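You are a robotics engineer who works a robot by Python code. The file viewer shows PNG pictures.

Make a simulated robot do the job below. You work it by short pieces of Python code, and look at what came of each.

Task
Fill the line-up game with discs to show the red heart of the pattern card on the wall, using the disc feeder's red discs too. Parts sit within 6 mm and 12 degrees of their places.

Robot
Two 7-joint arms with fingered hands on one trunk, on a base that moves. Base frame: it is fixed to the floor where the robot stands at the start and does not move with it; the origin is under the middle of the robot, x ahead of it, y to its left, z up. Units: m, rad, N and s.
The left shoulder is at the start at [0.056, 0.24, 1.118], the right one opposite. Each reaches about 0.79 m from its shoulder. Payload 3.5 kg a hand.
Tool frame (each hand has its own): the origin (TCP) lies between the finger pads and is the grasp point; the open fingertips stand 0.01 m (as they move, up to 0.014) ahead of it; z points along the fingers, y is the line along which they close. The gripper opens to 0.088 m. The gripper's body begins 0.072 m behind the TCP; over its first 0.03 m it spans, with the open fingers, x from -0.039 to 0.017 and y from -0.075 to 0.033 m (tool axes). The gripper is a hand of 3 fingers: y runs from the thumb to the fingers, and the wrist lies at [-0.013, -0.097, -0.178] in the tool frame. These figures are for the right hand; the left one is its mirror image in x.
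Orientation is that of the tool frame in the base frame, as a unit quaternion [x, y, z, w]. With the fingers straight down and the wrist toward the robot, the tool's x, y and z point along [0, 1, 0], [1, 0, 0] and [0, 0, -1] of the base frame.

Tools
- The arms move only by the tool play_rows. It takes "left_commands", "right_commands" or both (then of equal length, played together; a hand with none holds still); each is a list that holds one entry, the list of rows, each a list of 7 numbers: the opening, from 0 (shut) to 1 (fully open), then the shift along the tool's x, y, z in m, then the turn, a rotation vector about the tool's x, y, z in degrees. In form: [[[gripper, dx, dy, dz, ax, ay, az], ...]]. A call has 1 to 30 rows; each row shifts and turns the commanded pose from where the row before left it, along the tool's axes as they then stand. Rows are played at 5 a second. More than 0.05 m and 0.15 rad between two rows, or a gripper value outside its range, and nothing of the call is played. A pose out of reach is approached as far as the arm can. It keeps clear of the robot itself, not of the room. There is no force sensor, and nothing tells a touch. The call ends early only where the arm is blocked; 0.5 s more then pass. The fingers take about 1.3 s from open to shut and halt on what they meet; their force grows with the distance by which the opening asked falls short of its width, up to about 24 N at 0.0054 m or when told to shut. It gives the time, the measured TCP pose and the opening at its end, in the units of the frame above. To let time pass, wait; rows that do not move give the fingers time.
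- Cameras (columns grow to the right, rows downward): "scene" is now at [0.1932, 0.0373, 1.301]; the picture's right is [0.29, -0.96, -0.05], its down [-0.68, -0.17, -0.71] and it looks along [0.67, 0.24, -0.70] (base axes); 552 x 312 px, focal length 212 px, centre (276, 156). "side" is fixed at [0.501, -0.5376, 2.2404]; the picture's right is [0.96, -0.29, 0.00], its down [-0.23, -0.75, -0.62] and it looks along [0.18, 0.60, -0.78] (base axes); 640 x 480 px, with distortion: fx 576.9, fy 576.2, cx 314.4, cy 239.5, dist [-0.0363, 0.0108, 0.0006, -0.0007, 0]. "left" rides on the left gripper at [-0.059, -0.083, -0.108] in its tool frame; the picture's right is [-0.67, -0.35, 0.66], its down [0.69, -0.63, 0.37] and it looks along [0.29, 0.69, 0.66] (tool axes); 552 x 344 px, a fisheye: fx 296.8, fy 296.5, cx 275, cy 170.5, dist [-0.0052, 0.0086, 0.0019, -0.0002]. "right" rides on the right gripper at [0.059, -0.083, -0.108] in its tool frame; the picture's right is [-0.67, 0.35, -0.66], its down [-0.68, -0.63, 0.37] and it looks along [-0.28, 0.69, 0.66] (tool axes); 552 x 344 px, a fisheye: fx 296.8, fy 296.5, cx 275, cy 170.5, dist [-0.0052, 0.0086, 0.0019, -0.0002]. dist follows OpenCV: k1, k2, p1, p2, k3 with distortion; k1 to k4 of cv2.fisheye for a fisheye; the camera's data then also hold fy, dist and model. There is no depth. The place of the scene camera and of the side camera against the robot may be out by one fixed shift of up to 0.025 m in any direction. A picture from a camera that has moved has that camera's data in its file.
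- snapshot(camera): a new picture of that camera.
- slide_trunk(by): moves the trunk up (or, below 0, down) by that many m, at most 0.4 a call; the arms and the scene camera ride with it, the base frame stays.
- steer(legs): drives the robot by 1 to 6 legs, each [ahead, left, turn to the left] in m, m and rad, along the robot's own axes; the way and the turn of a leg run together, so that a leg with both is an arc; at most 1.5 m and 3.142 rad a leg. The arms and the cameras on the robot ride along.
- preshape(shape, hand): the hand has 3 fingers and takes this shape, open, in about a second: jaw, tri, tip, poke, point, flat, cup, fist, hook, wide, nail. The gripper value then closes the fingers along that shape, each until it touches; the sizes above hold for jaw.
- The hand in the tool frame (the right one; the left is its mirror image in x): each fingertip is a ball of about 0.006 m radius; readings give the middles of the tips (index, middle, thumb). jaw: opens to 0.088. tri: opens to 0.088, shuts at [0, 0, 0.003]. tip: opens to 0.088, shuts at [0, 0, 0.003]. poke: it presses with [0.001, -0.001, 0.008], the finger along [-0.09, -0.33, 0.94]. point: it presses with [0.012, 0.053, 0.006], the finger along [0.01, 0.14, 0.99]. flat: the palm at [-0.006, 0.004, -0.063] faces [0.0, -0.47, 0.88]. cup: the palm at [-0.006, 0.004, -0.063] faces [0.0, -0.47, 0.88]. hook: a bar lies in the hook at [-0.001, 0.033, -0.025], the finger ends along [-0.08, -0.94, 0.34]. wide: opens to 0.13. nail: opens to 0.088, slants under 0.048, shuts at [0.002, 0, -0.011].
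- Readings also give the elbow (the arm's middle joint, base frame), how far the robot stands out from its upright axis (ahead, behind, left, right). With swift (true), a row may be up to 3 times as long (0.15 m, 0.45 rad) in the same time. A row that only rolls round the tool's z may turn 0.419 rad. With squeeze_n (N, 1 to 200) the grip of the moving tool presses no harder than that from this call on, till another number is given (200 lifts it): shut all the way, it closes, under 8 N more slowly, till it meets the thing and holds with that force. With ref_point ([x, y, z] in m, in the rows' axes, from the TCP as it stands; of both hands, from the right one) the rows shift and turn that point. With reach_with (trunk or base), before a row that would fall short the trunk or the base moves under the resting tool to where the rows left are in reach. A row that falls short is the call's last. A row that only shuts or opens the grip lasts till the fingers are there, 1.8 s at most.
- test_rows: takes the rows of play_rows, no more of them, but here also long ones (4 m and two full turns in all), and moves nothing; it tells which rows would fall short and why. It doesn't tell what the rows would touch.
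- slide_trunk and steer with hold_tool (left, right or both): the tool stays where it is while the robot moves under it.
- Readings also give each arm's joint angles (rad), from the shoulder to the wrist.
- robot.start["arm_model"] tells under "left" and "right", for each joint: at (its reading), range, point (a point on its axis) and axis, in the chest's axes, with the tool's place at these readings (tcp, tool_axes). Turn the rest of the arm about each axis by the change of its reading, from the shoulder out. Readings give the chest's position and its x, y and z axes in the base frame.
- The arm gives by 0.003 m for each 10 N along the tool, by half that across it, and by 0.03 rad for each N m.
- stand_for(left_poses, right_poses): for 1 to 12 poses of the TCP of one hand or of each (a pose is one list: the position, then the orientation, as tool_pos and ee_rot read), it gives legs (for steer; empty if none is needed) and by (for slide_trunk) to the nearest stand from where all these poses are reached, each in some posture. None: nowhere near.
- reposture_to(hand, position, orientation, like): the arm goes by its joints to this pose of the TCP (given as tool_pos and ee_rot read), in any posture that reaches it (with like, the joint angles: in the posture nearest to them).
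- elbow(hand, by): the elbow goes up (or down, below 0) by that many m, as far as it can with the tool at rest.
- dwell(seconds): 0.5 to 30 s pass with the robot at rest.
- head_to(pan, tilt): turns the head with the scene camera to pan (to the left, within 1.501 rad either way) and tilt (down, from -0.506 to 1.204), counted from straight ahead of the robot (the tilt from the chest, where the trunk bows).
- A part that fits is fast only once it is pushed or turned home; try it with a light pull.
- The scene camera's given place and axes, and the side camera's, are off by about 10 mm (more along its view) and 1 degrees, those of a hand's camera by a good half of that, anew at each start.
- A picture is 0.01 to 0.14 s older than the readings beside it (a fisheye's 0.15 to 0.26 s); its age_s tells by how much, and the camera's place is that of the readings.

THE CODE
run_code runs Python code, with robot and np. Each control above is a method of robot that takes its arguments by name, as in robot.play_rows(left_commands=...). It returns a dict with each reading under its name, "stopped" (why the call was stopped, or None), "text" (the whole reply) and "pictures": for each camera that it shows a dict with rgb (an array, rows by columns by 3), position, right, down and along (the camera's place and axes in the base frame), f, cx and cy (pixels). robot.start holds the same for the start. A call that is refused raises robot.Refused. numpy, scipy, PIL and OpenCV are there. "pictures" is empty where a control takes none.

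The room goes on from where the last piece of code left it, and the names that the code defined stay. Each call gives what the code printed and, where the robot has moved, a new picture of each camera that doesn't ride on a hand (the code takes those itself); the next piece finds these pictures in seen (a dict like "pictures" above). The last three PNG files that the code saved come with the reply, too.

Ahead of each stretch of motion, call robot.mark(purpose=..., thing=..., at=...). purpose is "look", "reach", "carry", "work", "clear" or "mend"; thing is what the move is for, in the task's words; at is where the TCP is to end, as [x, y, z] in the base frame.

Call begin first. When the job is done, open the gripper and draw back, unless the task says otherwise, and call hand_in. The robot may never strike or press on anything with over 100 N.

Request:
begin()

```text
The code runs in /workdir/runs/start0.
clock: 0.0
left_tool_pos: [0.385, 0.4066, 1.0256]
left_ee_rot: [0.707, 0.707, 0.0, 0.0]
left_opening: 0.0876
left_shape: jaw
left_fingertips: [[-0.0055, 0.0491, 0.0022], [0.0098, 0.0497, 0.0028], [-0.0002, -0.0505, 0.001]]
left_joint angles: [-0.251, 1.463, 0.798, 2.255, 1.899, -1.634, 1.049]
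left_elbow: [0.0463, 0.5427, 1.1039]
right_tool_pos: [0.4037, 0.0307, 1.1184]
right_ee_rot: [0.707, 0.707, -0.001, 0.0]
right_opening: 0.0876
right_shape: jaw
right_fingertips: [[0.0046, 0.0481, 0.0019], [-0.0084, 0.0507, 0.0035], [0.0003, -0.05, 0.0013]]
right_joint angles: [2.719, 0.721, -1.845, 1.998, -1.731, 1.326, -1.78]
right_elbow: [0.2453, -0.2473, 1.4001]
trunk travel left (down, up): [-0.2, 0.255]
robot x, y, heading: [0.0008, 0.0067, -0.001]
stands out: [0.468, 0.258, 0.609, 0.313]
chest position: [0.0249, 0.0019, 1.1217]
chest axes: [[0.9849, -0.0003, -0.173], [0.0, 1.0, -0.0017], [0.173, 0.0016, 0.9849]]
head pan, tilt: [0.295, 0.613]
at 0 s; pictures: scene, side
```

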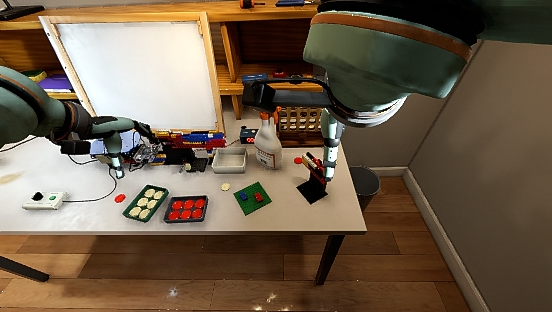

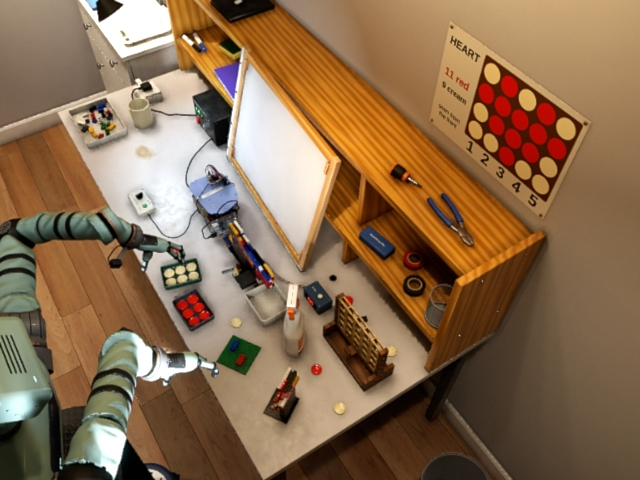

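```python
from PIL import Image
import cv2, os
print(robot.start.keys())
P=robot.start['pictures']
for k,v in P.items(): print(k,{a:(b if a!='rgb' else b.shape) for a,b in v.items()})
def crop(rgb,box,s,name):
    im=Image.fromarray(rgb).crop(box); im=im.resize((int(im.width*s),int(im.height*s)),Image.LANCZOS); im.save(name)
crop(P['side']['rgb'],(410,10,610,230),5,'a.png')
crop(P['side']['rgb'],(120,140,440,440),4,'b.png')
crop(P['scene']['rgb'],(0,70,400,250),4,'c.png')
print(robot.start['arm_model'])
print([m for m in dir(robot) if not m.startswith('_')])
```

```text
dict_keys(['stopped', 'text', 'clock', 'left_tool_pos', 'left_ee_rot', 'left_opening', 'left_shape', 'left_fingertips', 'left_joint angles', 'left_elbow', 'right_tool_pos', 'right_ee_rot', 'right_opening', 'right_shape', 'right_fingertips', 'right_joint angles', 'right_elbow', 'trunk travel left (down, up)', 'robot x, y, heading', 'stands out', 'chest position', 'chest axes', 'head pan, tilt', 'pictures', 'arm_model'])
scene {'position': array([0.1932, 0.0373, 1.301 ]), 'right': array([ 0.2864, -0.9569, -0.0487]), 'down': array([-0.6834, -0.1684, -0.7103]), 'along': array([ 0.6715,  0.2368, -0.7022]), 'f': 211.6, 'cx': 276.0, 'cy': 156.0, 'age_s': 0.122, 'rgb': (312, 552, 3)}
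right {'position': array([0.3209, 0.0901, 1.2248]), 'right': array([ 0.348 , -0.6697,  0.656 ]), 'down': array([-0.6306, -0.685 , -0.3648]), 'along': array([ 0.6937, -0.2868, -0.6607]), 'f': 296.8, 'cx': 275.0, 'cy': 170.5, 'fy': 296.5, 'dist': array([-0.0052,  0.0086,  0.0019, -0.0002]), 'model': 'fisheye', 'age_s': 0.224, 'rgb': (344, 552, 3)}
left {'position': array([0.3023, 0.3483, 1.1349]), 'right': array([-0.3491, -0.6707, -0.6544]), 'down': array([-0.6292,  0.6853, -0.3667]), 'along': array([ 0.6944,  0.2837, -0.6613]), 'f': 296.8, 'cx': 275.0, 'cy': 170.5, 'fy': 296.5, 'dist': array([-0.0052,  0.0086,  0.0019, -0.0002]), 'model': 'fisheye', 'age_s': 0.258, 'rgb': (344, 552, 3)}
side {'position': array([ 0.501 , -0.5376,  2.2404]), 'right': array([ 0.9558, -0.2941,  0.    ]), 'down': array([-0.2297, -0.7463, -0.6247]), 'along': array([ 0.1837,  0.5971, -0.7809]), 'f': 576.9, 'cx': 314.4, 'cy': 239.5, 'fy': 576.2, 'dist': array([-0.0363,  0.0108,  0.0006, -0.0007,  0.    ]), 'model': 'radial', 'age_s': 0.131, 'rgb': (480, 640, 3)}
{'left': {'at': [-0.2522, 1.46311, 0.79692, 2.25479, 1.89979, -1.6338, 1.04929], 'range': [[-1.15192, 2.96706], [-0.40143, 2.56563], [-2.56563, 2.56563], [0.03491, 2.51327], [-2.86234, 2.86234], [-2.86234, 2.86234], [-3.00197, 3.00197]], 'point': [[0.0373, 0.1711, 0.0012], [0.0323, 0.2383, 0.0019], [0.0233, 0.3278, -0.0066], [0.0267, 0.5405, -0.0113], [0.1051, 0.5174, 0.039], [0.2437, 0.4159, 0.1299], [0.284, 0.4159, 0.0925]], 'axis': [[0.0009, -0.9549, -0.2971], [0.9689, 0.0744, -0.2361], [0.099, -0.9906, 0.0941], [0.5343, -0.0268, -0.8448], [-0.7132, 0.5222, -0.4677], [-0.878, -0.4298, -0.2105], [-0.7323, -0.0014, 0.681]], 'slides': [False, False, False, False, False, False, False], 'tcp': [0.3702, 0.4035, -0.0282], 'tool_axes': [[0.001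, 1.0, 0.0032], [0.9846, -0.0016, 0.1749], [0.175, 0.003, -0.9846]]}, 'right': {'at': [2.7187, 0.72082, -1.84446, 1.9991, -1.73067, 1.3261, -1.78006], 'range': [[-1.15192, 2.96706], [-0.40143, 2.56563], [-2.56563, 2.56563], [0.03491, 2.51327], [-2.86234, 2.86234], [-2.86234, 2.86234], [-3.00197, 3.00197]], 'point': [[0.0374, -0.1749, 0.0006], [0.0455, -0.2311, 0.0369], [0.0791, -0.2442, 0.1197], [0.1694, -0.2486, 0.3123], [0.2039, -0.1599, 0.2996], [0.2459, 0.0133, 0.2219], [0.2861, 0.0133, 0.1845]], 'axis': [[-0.0004, -0.9558, 0.2939], [0.9128, -0.1204, -0.3902], [0.3726, -0.1457, 0.9165], [-0.8337, 0.3812, 0.3995], [0.216, 0.891, -0.3994], [-0.2115, 0.1823, -0.9602], [0.7316, 0.0017, -0.6817]], 'slides': [False, False, False, False, False, False, False], 'tcp': [0.3722, 0.0263, 0.0637], 'tool_axes': [[0.0, 1.0, 0.0024], [0.9847, -0.0004, 0.174], [0.174, 0.0024, -0.9847]]}}
['Refused', 'start']
at 0 s; pictures: a.png, b.png, c.png
```

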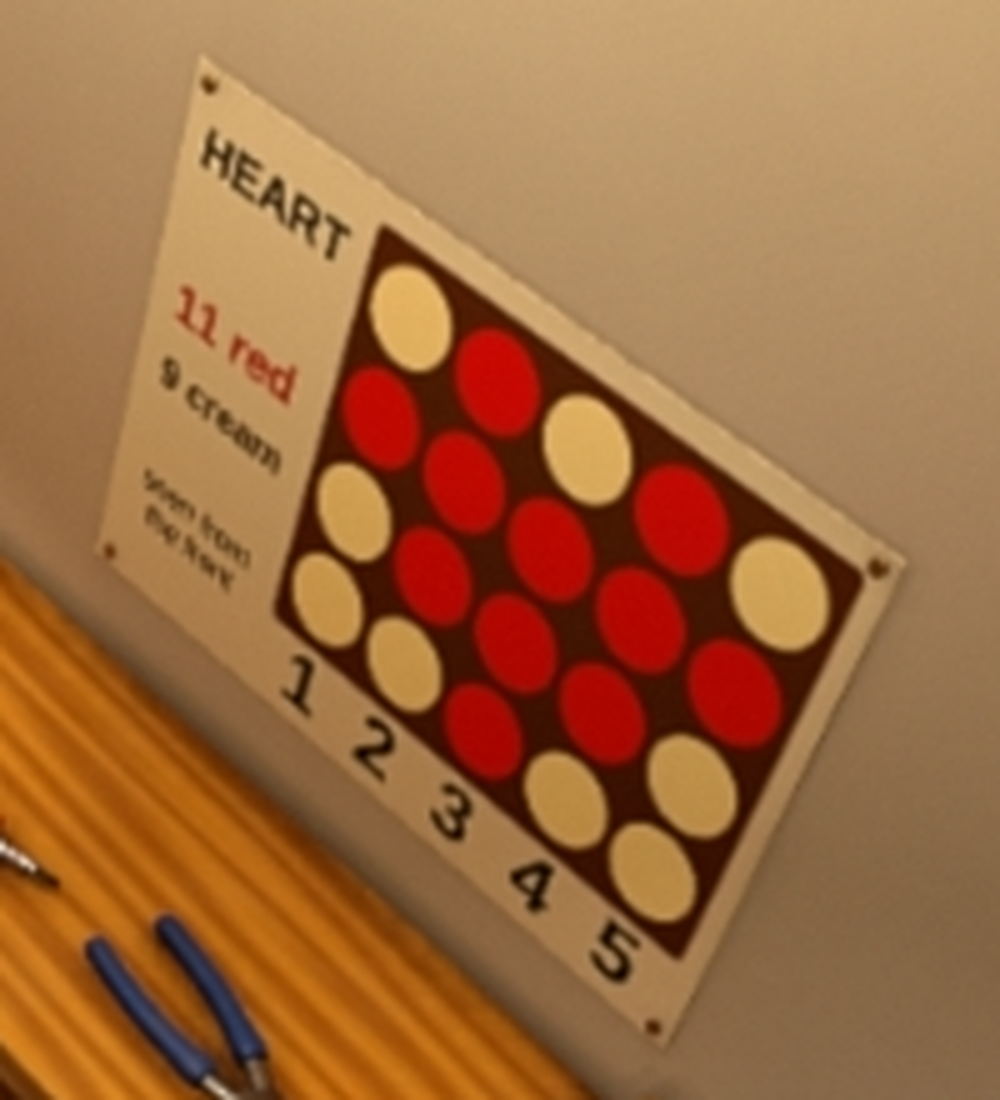

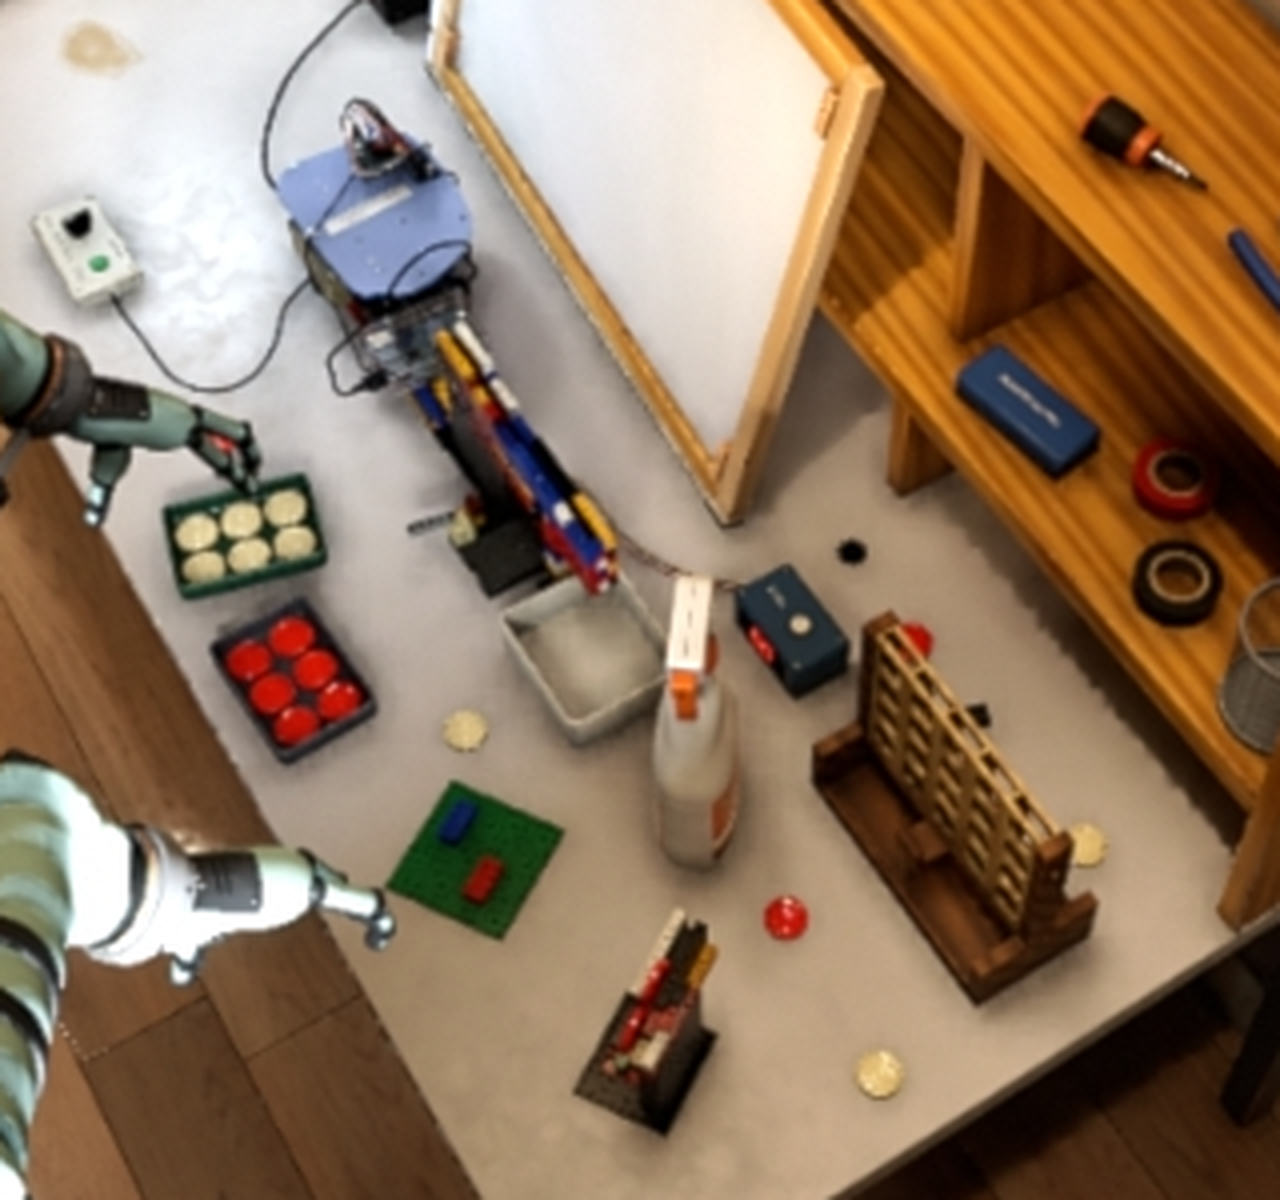

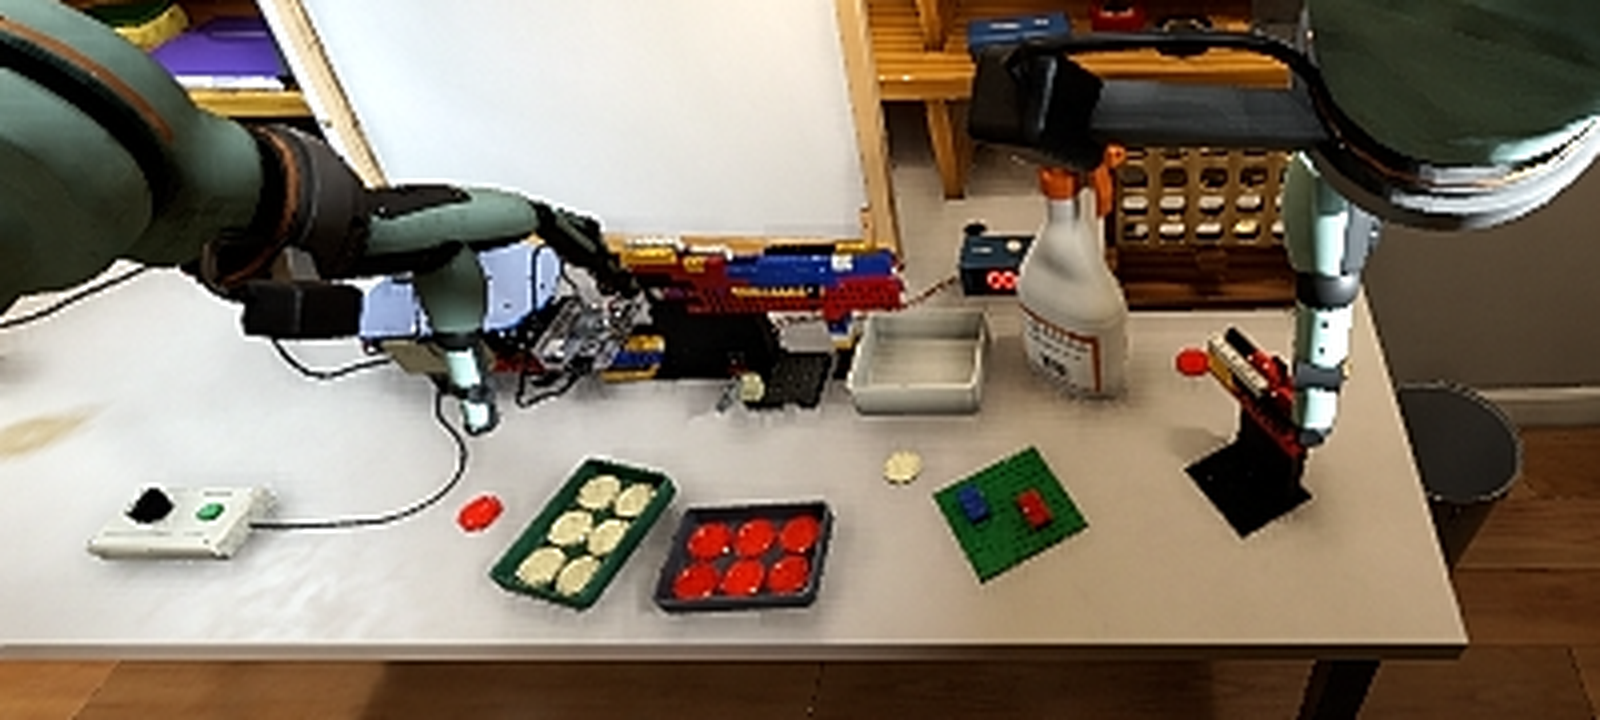

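```python
crop(P['left']['rgb'],(0,0,552,344),3,'a.png')
crop(P['right']['rgb'],(0,0,552,344),3,'b.png')
crop(P['side']['rgb'],(290,260,420,420),8,'c.png')
print(robot.start['text'])
```

```text
clock: 0.0
left_tool_pos: [0.385, 0.4066, 1.0256]
left_ee_rot: [0.707, 0.707, 0.0, 0.0]
left_opening: 0.0876
left_shape: jaw
left_fingertips: [[-0.0055, 0.0491, 0.0022], [0.0098, 0.0497, 0.0028], [-0.0002, -0.0505, 0.001]]
left_joint angles: [-0.251, 1.463, 0.798, 2.255, 1.899, -1.634, 1.049]
left_elbow: [0.0463, 0.5427, 1.1039]
right_tool_pos: [0.4037, 0.0307, 1.1184]
right_ee_rot: [0.707, 0.707, -0.001, 0.0]
right_opening: 0.0876
right_shape: jaw
right_fingertips: [[0.0046, 0.0481, 0.0019], [-0.0084, 0.0507, 0.0035], [0.0003, -0.05, 0.0013]]
right_joint angles: [2.719, 0.721, -1.845, 1.998, -1.731, 1.326, -1.78]
right_elbow: [0.2453, -0.2473, 1.4001]
trunk travel left (down, up): [-0.2, 0.255]
robot x, y, heading: [0.0008, 0.0067, -0.001]
stands out: [0.468, 0.258, 0.609, 0.313]
chest position: [0.0249, 0.0019, 1.1217]
chest axes: [[0.9849, -0.0003, -0.173], [0.0, 1.0, -0.0017], [0.173, 0.0016, 0.9849]]
head pan, tilt: [0.295, 0.613]
at 0 s; pictures: a.png, b.png, c.png
```

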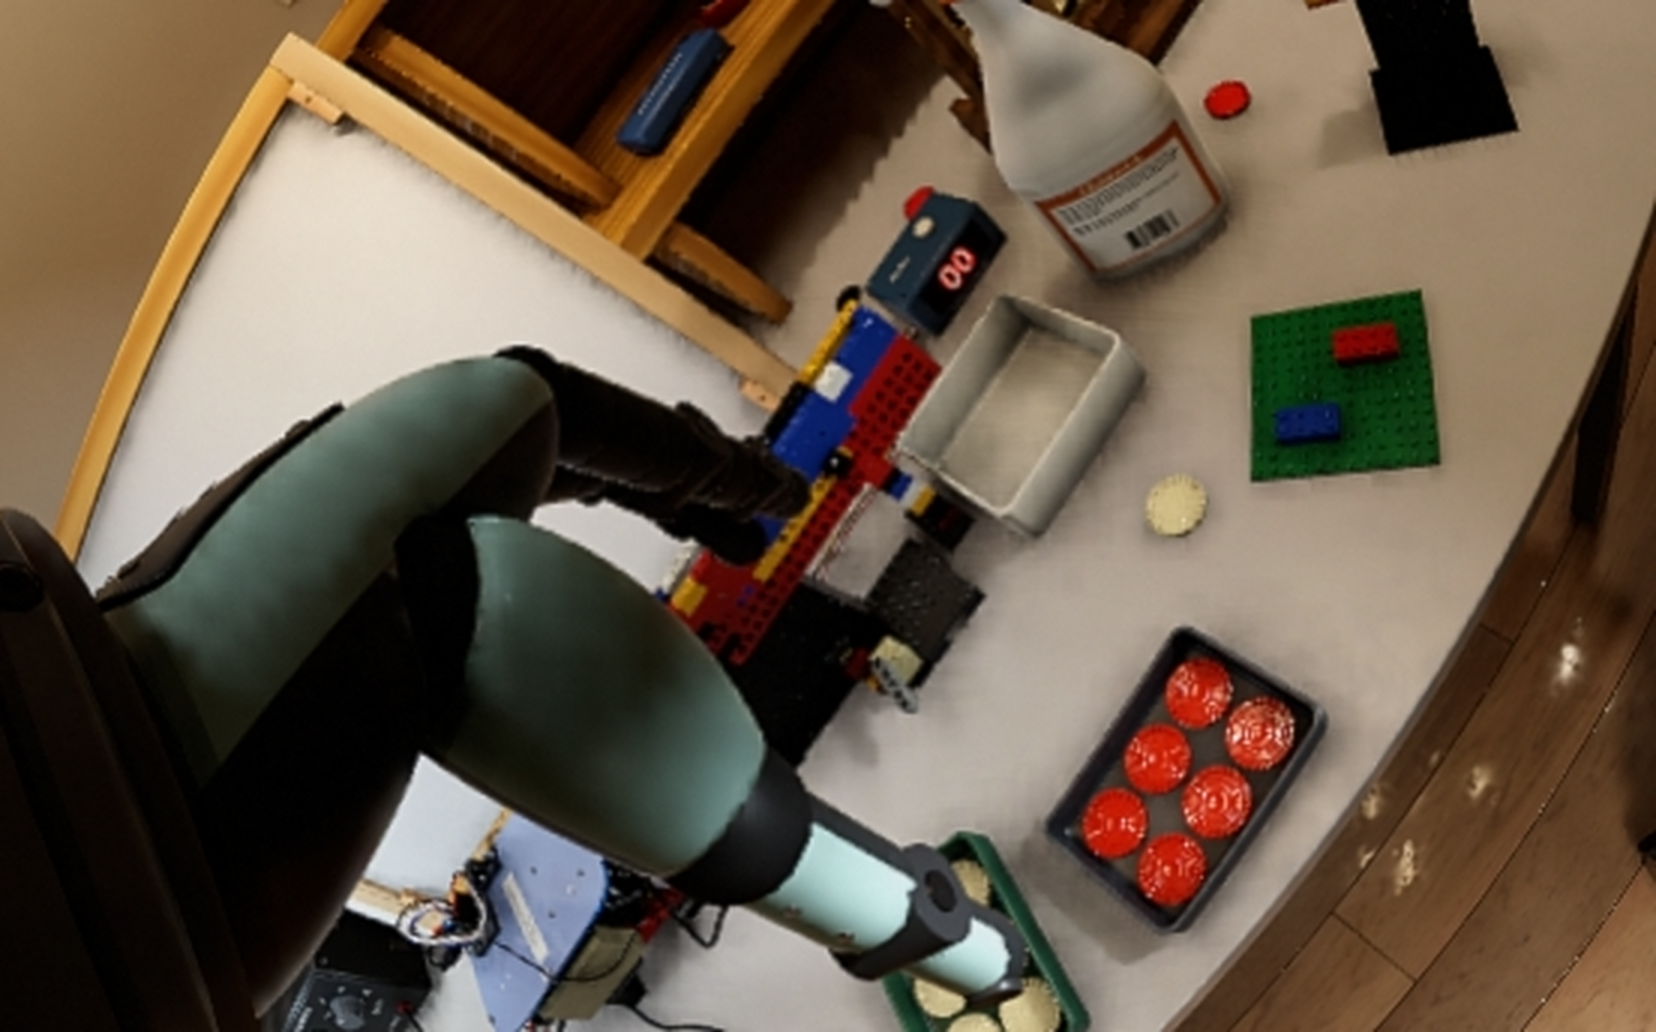

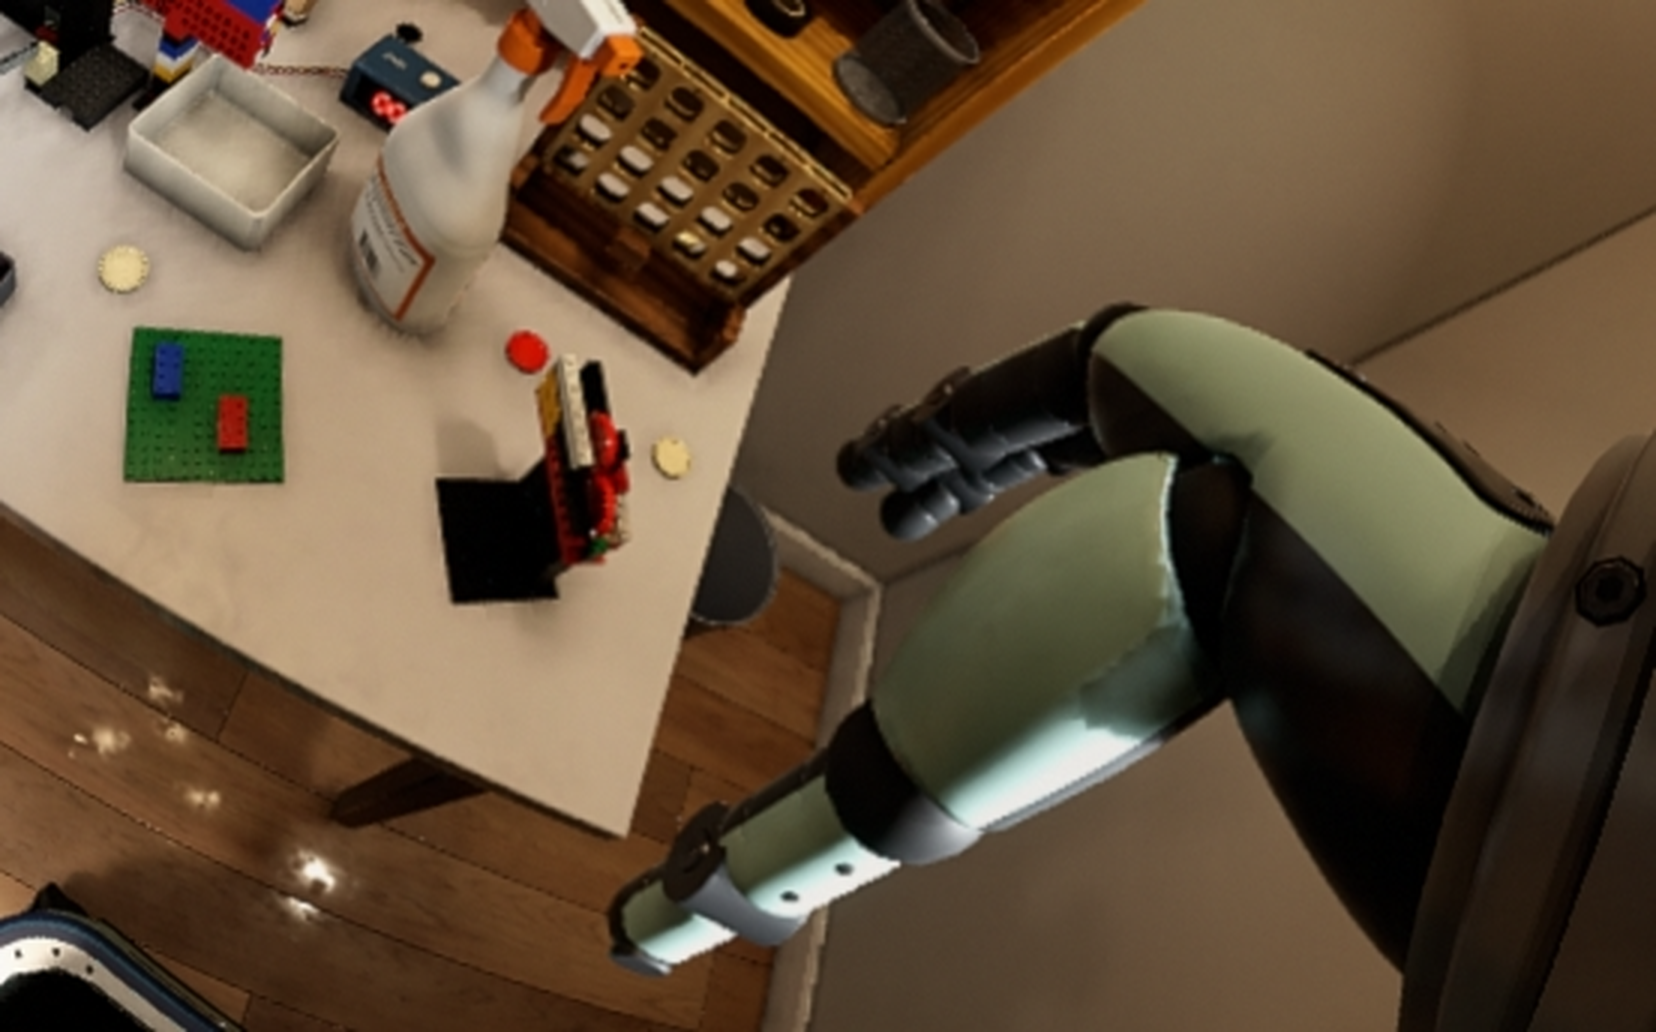

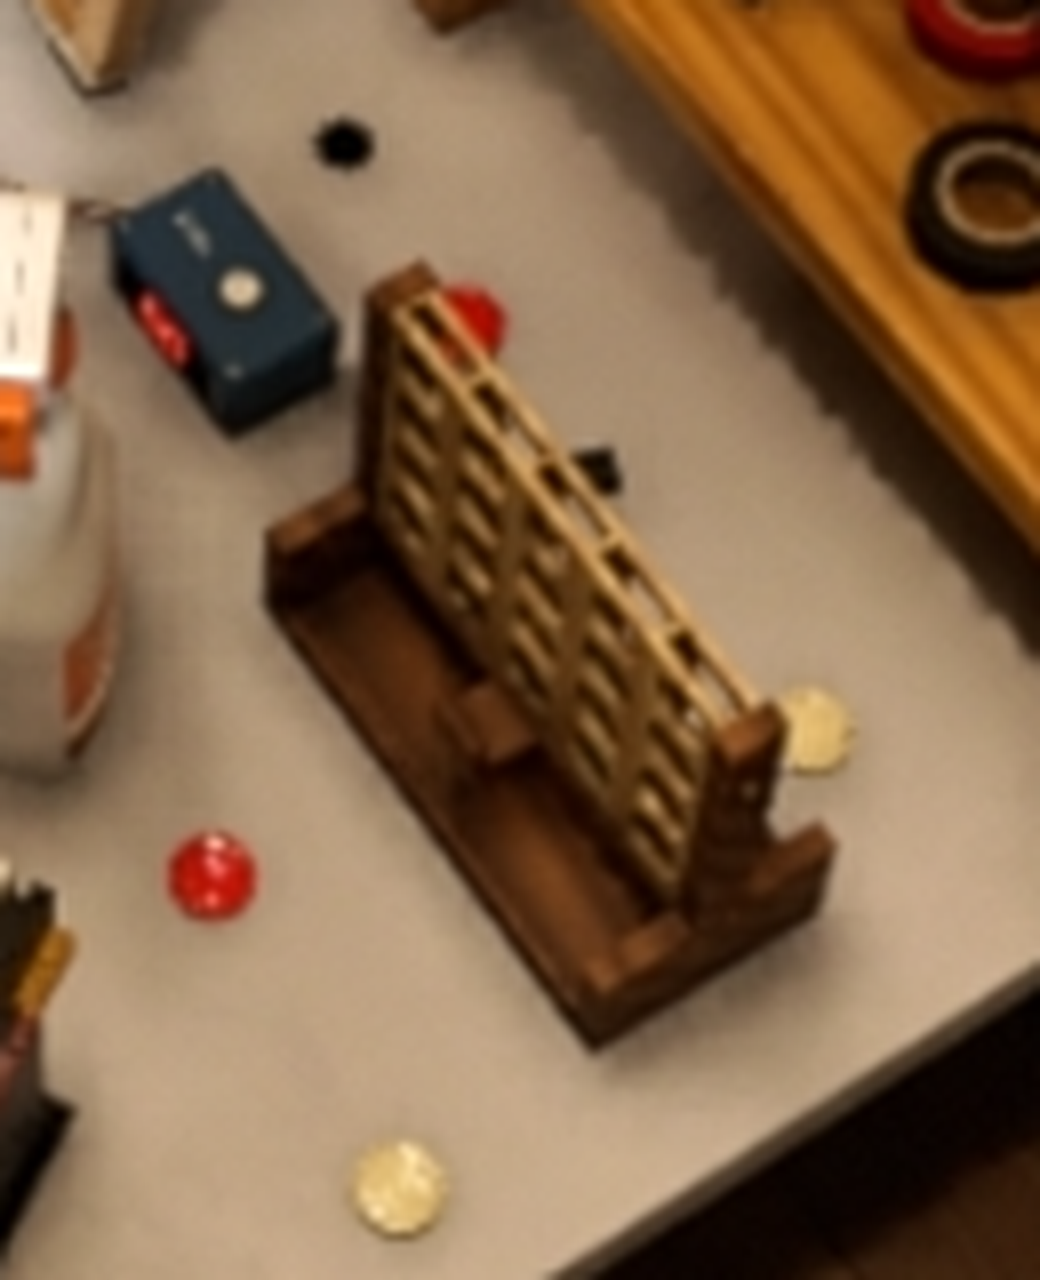

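```python
from scipy.spatial.transform import Rotation as R
from scipy.optimize import least_squares
np.set_printoptions(precision=4,suppress=True,linewidth=160)
def camR(c): return np.array([c['right'],c['down'],c['along']]).T
def proj(c,X):
    X=np.atleast_2d(np.array(X,float)); p=(X-c['position'])@camR(c)
    fx=c['f']; fy=c.get('fy',fx); m=c.get('model')
    if m=='fisheye':
        r=np.hypot(p[:,0],p[:,1]); th=np.arctan2(r,p[:,2]); k=c['dist']
        td=th*(1+k[0]*th**2+k[1]*th**4+k[2]*th**6+k[3]*th**8)
        x=p[:,0]/np.maximum(r,1e-9)*td; y=p[:,1]/np.maximum(r,1e-9)*td
    else:
        x=p[:,0]/p[:,2]; y=p[:,1]/p[:,2]
        if m=='radial':
            k1,k2,p1,p2,k3=c['dist']; r2=x*x+y*y; g=1+k1*r2+k2*r2**2+k3*r2**3
            x,y=x*g+2*p1*x*y+p2*(r2+2*x*x), y*g+p1*(r2+2*y*y)+2*p2*x*y
    return np.stack([fx*x+c['cx'],fy*y+c['cy']],1)
def ray(c,uv):
    uv=np.atleast_2d(np.array(uv,float)); fx=c['f']; fy=c.get('fy',fx); m=c.get('model')
    x=(uv[:,0]-c['cx'])/fx; y=(uv[:,1]-c['cy'])/fy
    if m=='fisheye':
        td=np.hypot(x,y); th=td.copy(); k=c['dist']
        for _ in range(20): th=td/(1+k[0]*th**2+k[1]*th**4+k[2]*th**6+k[3]*th**8)
        s=np.sin(th)/np.maximum(td,1e-9); d=np.stack([x*s,y*s,np.cos(th)],1)
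    else:
        if m=='radial':
            k1,k2,p1,p2,k3=c['dist']; x0,y0=x.copy(),y.copy()
            for _ in range(20):
                r2=x*x+y*y; g=1+k1*r2+k2*r2**2+k3*r2**3
                x,y=(x0-2*p1*x*y-p2*(r2+2*x*x))/g,(y0-p1*(r2+2*y*y)-2*p2*x*y)/g
        d=np.stack([x,y,np.ones_like(x)],1)
    d=d@camR(c).T
    return d/np.linalg.norm(d,axis=1,keepdims=True)
def onz(c,uv,z):
    d=ray(c,uv); t=(z-c['position'][2])/d[:,2]; return (c['position']+d*t[:,None]).squeeze()
def tri(obs):
    A=np.zeros((3,3)); b=np.zeros(3)
    for c,uv in obs:
        d=ray(c,uv)[0]; M=np.eye(3)-np.outer(d,d); A+=M; b+=M@c['position']
    X=np.linalg.solve(A,b)
    return X,[ (proj(c,X)[0]-uv).round(1).tolist() for c,uv in obs]
def up(uv,box,s): return (box[0]+uv[0]/s-0.5, box[1]+uv[1]/s-0.5)
S=lambda u,v:up((u,v),(120,140),4); C=lambda u,v:up((u,v),(0,70),4); H=lambda u,v:up((u,v),(0,0),3)
pts={'cream1':dict(side=S(465,731),scene=C(902,467),left=H(1176,505),right=H(123,269)),
'red2':dict(side=S(786,917),scene=C(1191,362),left=H(1227,99),right=H(527,351)),
'cream2':dict(side=S(879,1074),right=H(672,457)),
'green_a':dict(side=S(453,781),scene=C(935,495),left=H(1253,481),right=H(134,327)),
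'green_b':dict(side=S(564,830),scene=C(1034,447),left=H(1252,317),right=H(282,337)),
'green_c':dict(side=S(500,938),scene=C(1089,524),left=H(1421,290),right=H(284,483)),
'green_d':dict(side=S(388,886),scene=C(981,582),left=H(1440,464),right=H(124,481)),
'cnt_btn':dict(side=S(799,624),scene=C(1014,243),left=H(923,227),right=H(432,79)),
'red1':dict(side=S(222,443),scene=C(480,513)),
'greenbtn':dict(side=S(99,263),scene=C(210,511)),
'knob':dict(side=S(78,224),scene=C(150,505)),
'tablecorner':dict(scene=C(1466,645),right=H(627,836),side=(265,481)),
}
for k,o in pts.items():
    print(k,*tri([(P[c],np.array(uv)) for c,uv in o.items()]))
print()
for k,o in pts.items():
    if 'left' in o and 'right' in o: print(k,*tri([(P[c],np.array(o[c])) for c in('left','right')]))
```

```text
cream1 [0.5344 0.3478 0.7607] [[0.7, 4.4], [-2.7, 0.3], [-3.2, -3.6], [-1.7, -1.8]]
red2 [0.7122 0.1417 0.7576] [[-0.9, 3.9], [-0.2, -0.2], [-3.7, -1.7], [-2.1, -1.5]]
cream2 [0.7389 0.0172 0.7632] [[-0.7, 2.2], [-0.2, -2.9]]
green_a [0.5169 0.312  0.758 ] [[0.6, 4.2], [-3.1, 0.4], [-3.5, -4.7], [-1.6, -1.2]]
green_b [0.5832 0.25   0.7591] [[0.2, 4.2], [-2.0, -0.0], [-3.4, -3.4], [-2.0, -1.3]]
green_c [0.5204 0.1826 0.7609] [[-0.1, 3.9], [-2.1, 0.8], [-3.2, -4.8], [-2.1, -2.3]]
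green_d [0.4543 0.2448 0.759 ] [[-0.0, 3.9], [-2.8, 1.0], [-3.2, -5.7], [-1.8, -2.4]]
cnt_btn [0.7883 0.3393 0.7996] [[0.8, 4.8], [-1.2, -0.3], [-3.6, -1.4], [-1.9, -1.3]]
red1 [0.4103 0.6727 0.7551] [[2.8, 3.3], [-5.2, -0.5]]
greenbtn [0.3447 0.892  0.7624] [[4.4, 3.0], [-8.1, 0.7]]
knob [0.3335 0.9394 0.7678] [[4.5, 2.7], [-8.2, 0.9]]
tablecorner [ 0.5051 -0.0982  0.7504] [[2.2, 0.6], [-1.6, -3.1], [-1.1, 0.3]]

cream1 [0.5376 0.3487 0.7473] [[-1.6, -1.1], [-0.9, 1.5]]
red2 [0.7164 0.1362 0.7485] [[-1.6, -0.9], [-0.9, 1.5]]
green_a [0.5189 0.3126 0.7451] [[-2.1, -1.6], [-1.3, 1.9]]
green_b [0.5873 0.2482 0.7468] [[-1.9, -1.3], [-1.1, 1.8]]
green_c [0.5236 0.1794 0.7452] [[-1.8, -1.2], [-1.0, 1.6]]
green_d [0.4548 0.2438 0.7436] [[-1.9, -1.5], [-1.2, 1.7]]
cnt_btn [0.7954 0.3372 0.79  ] [[-1.5, -0.8], [-0.7, 1.4]]
at 0 s; pictures: none, as the robot has not moved
```

```python
def crop(rgb,box,s,name,g=1.0):
    a=(255*(rgb/255.)**g).astype(np.uint8)
    im=Image.fromarray(a).crop(box); im=im.resize((int(im.width*s),int(im.height*s)),Image.BICUBIC); im.save(name)
crop(P['side']['rgb'],(180,150,300,330),7,'a.png',0.7)
crop(P['right']['rgb'],(130,100,240,215),9,'b.png',0.6)
crop(P['scene']['rgb'],(80,110,260,190),9,'c.png',0.7)
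```

```text
at 0 s; pictures: a.png, b.png, c.png
```

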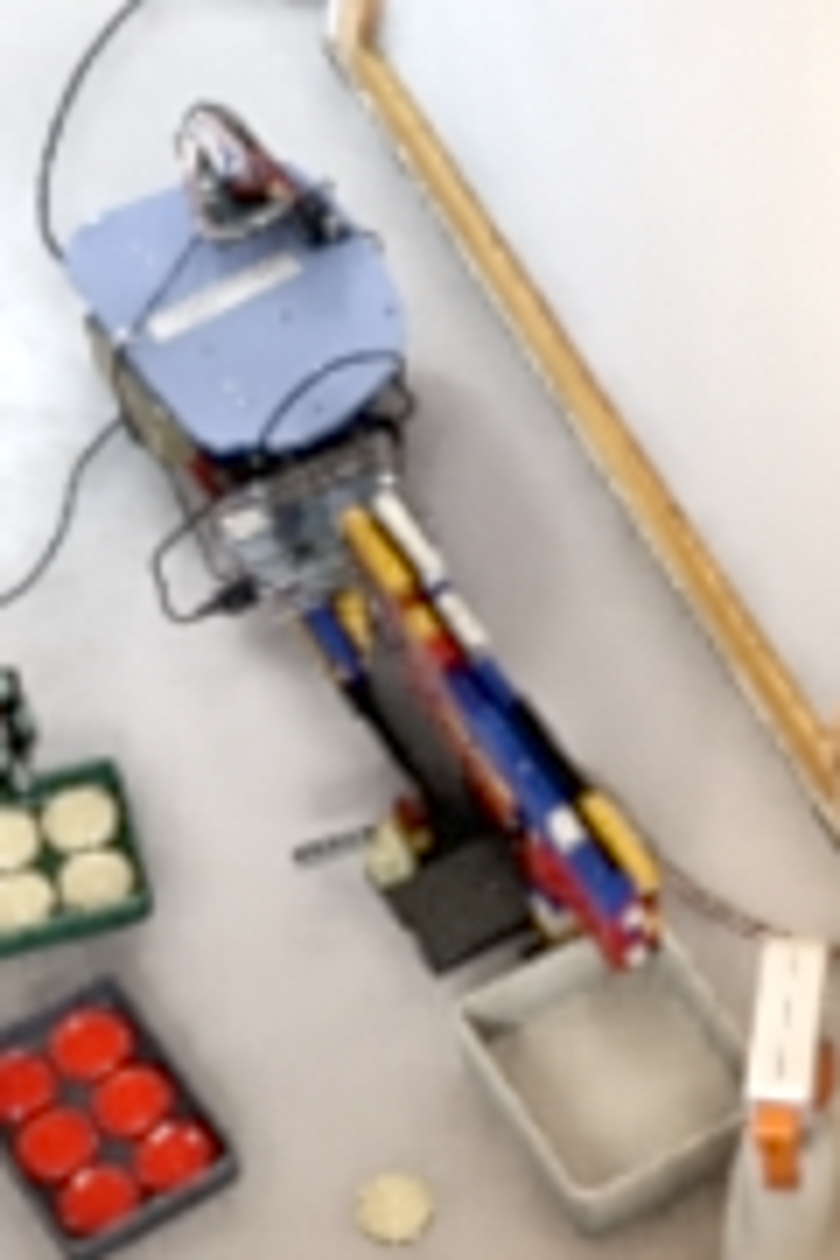

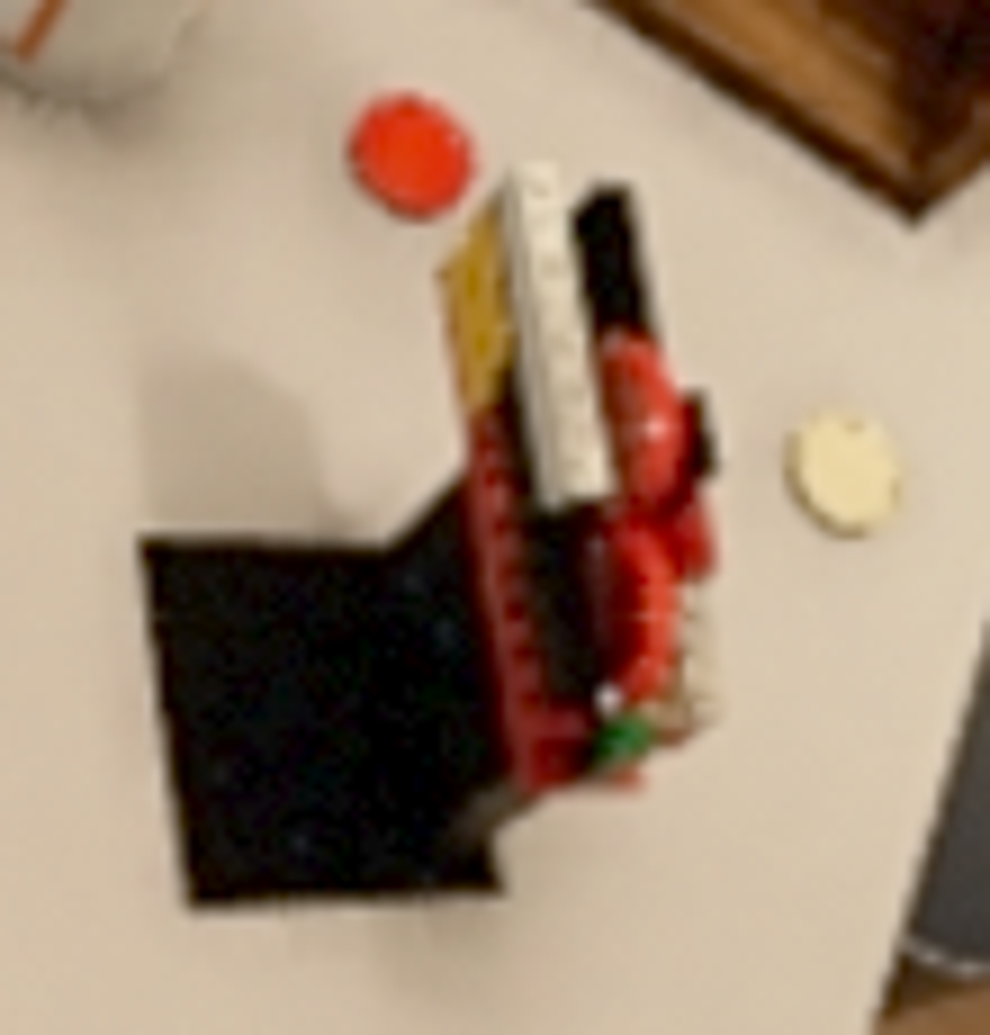

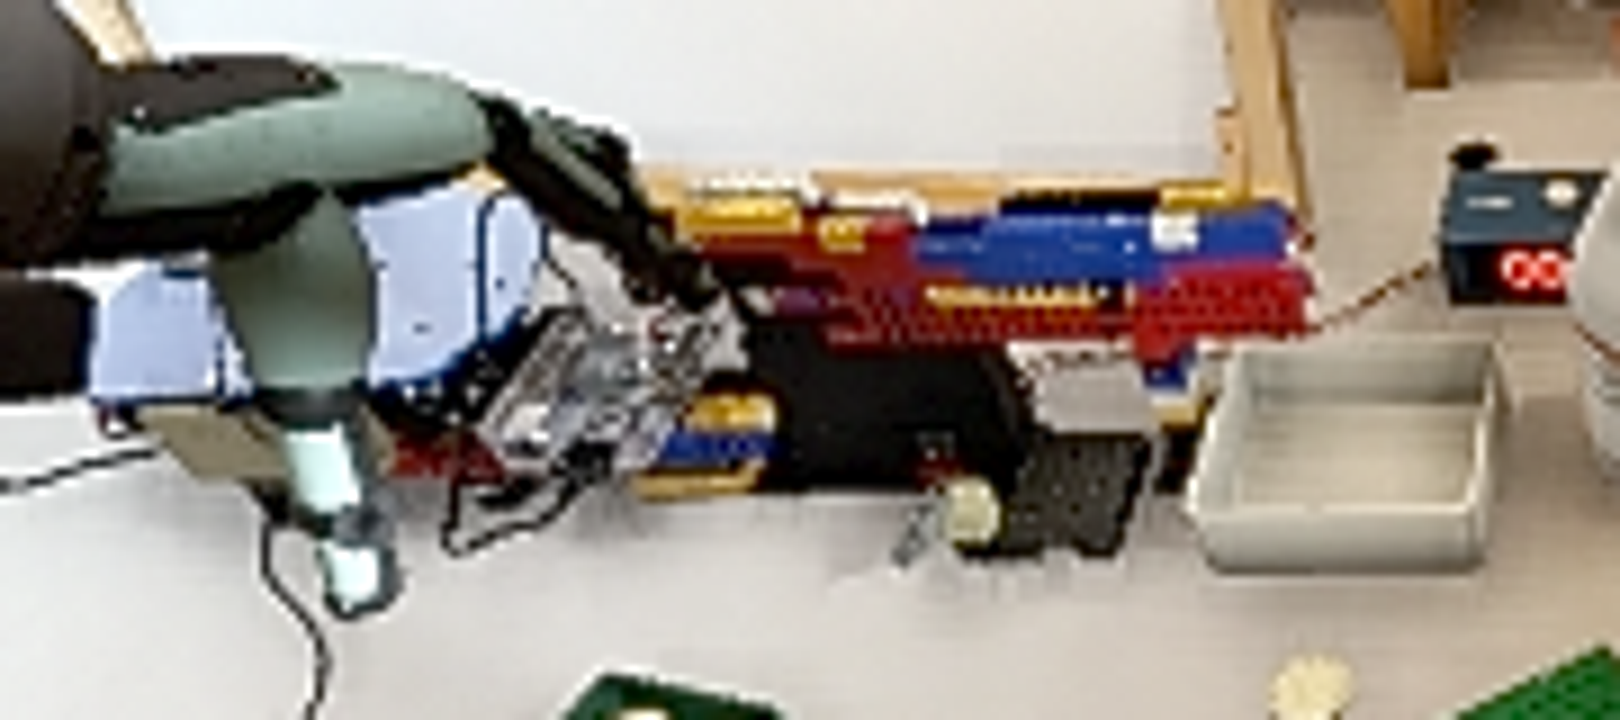

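```python
def ortho(c,x0,x1,y0,y1,z,res,name=None,grid=0.1,g=0.8):
    xs=np.arange(x1,x0,-res); ys=np.arange(y1,y0,-res)
    X,Y=np.meshgrid(xs,ys,indexing='ij')
    uv=proj(c,np.stack([X.ravel(),Y.ravel(),np.full(X.size,z)],1)).reshape(X.shape+(2,)).astype(np.float32)
    im=cv2.remap((255*(c['rgb']/255.)**g).astype(np.uint8),uv[...,0],uv[...,1],cv2.INTER_CUBIC)
    if grid:
        for x in np.arange(np.ceil(x0/grid)*grid,x1,grid):
            r=int(round((x1-x)/res)); ov=im.copy(); cv2.line(ov,(0,r),(im.shape[1],r),(0,255,255),1); im=cv2.addWeighted(ov,.35,im,.65,0); cv2.putText(im,'%.2f'%x,(2,r-2),0,0.45,(0,255,255),1)
        for y in np.arange(np.ceil(y0/grid)*grid,y1,grid):
            r=int(round((y1-y)/res)); ov=im.copy(); cv2.line(ov,(r,0),(r,im.shape[0]),(0,255,255),1); im=cv2.addWeighted(ov,.35,im,.65,0); cv2.putText(im,'%.2f'%y,(r+2,12),0,0.45,(0,255,255),1)
    if name: Image.fromarray(im).save(name)
    return im
ortho(P['side'],0.15,1.2,-0.2,1.3,0.75,0.001,'a.png')
ortho(P['scene'],0.15,1.2,-0.2,1.3,0.75,0.001,'b.png')
crop(P['side']['rgb'],(50,50,260,240),6,'c.png',0.8)
```

```text
at 0 s; pictures: a.png, b.png, c.png
```

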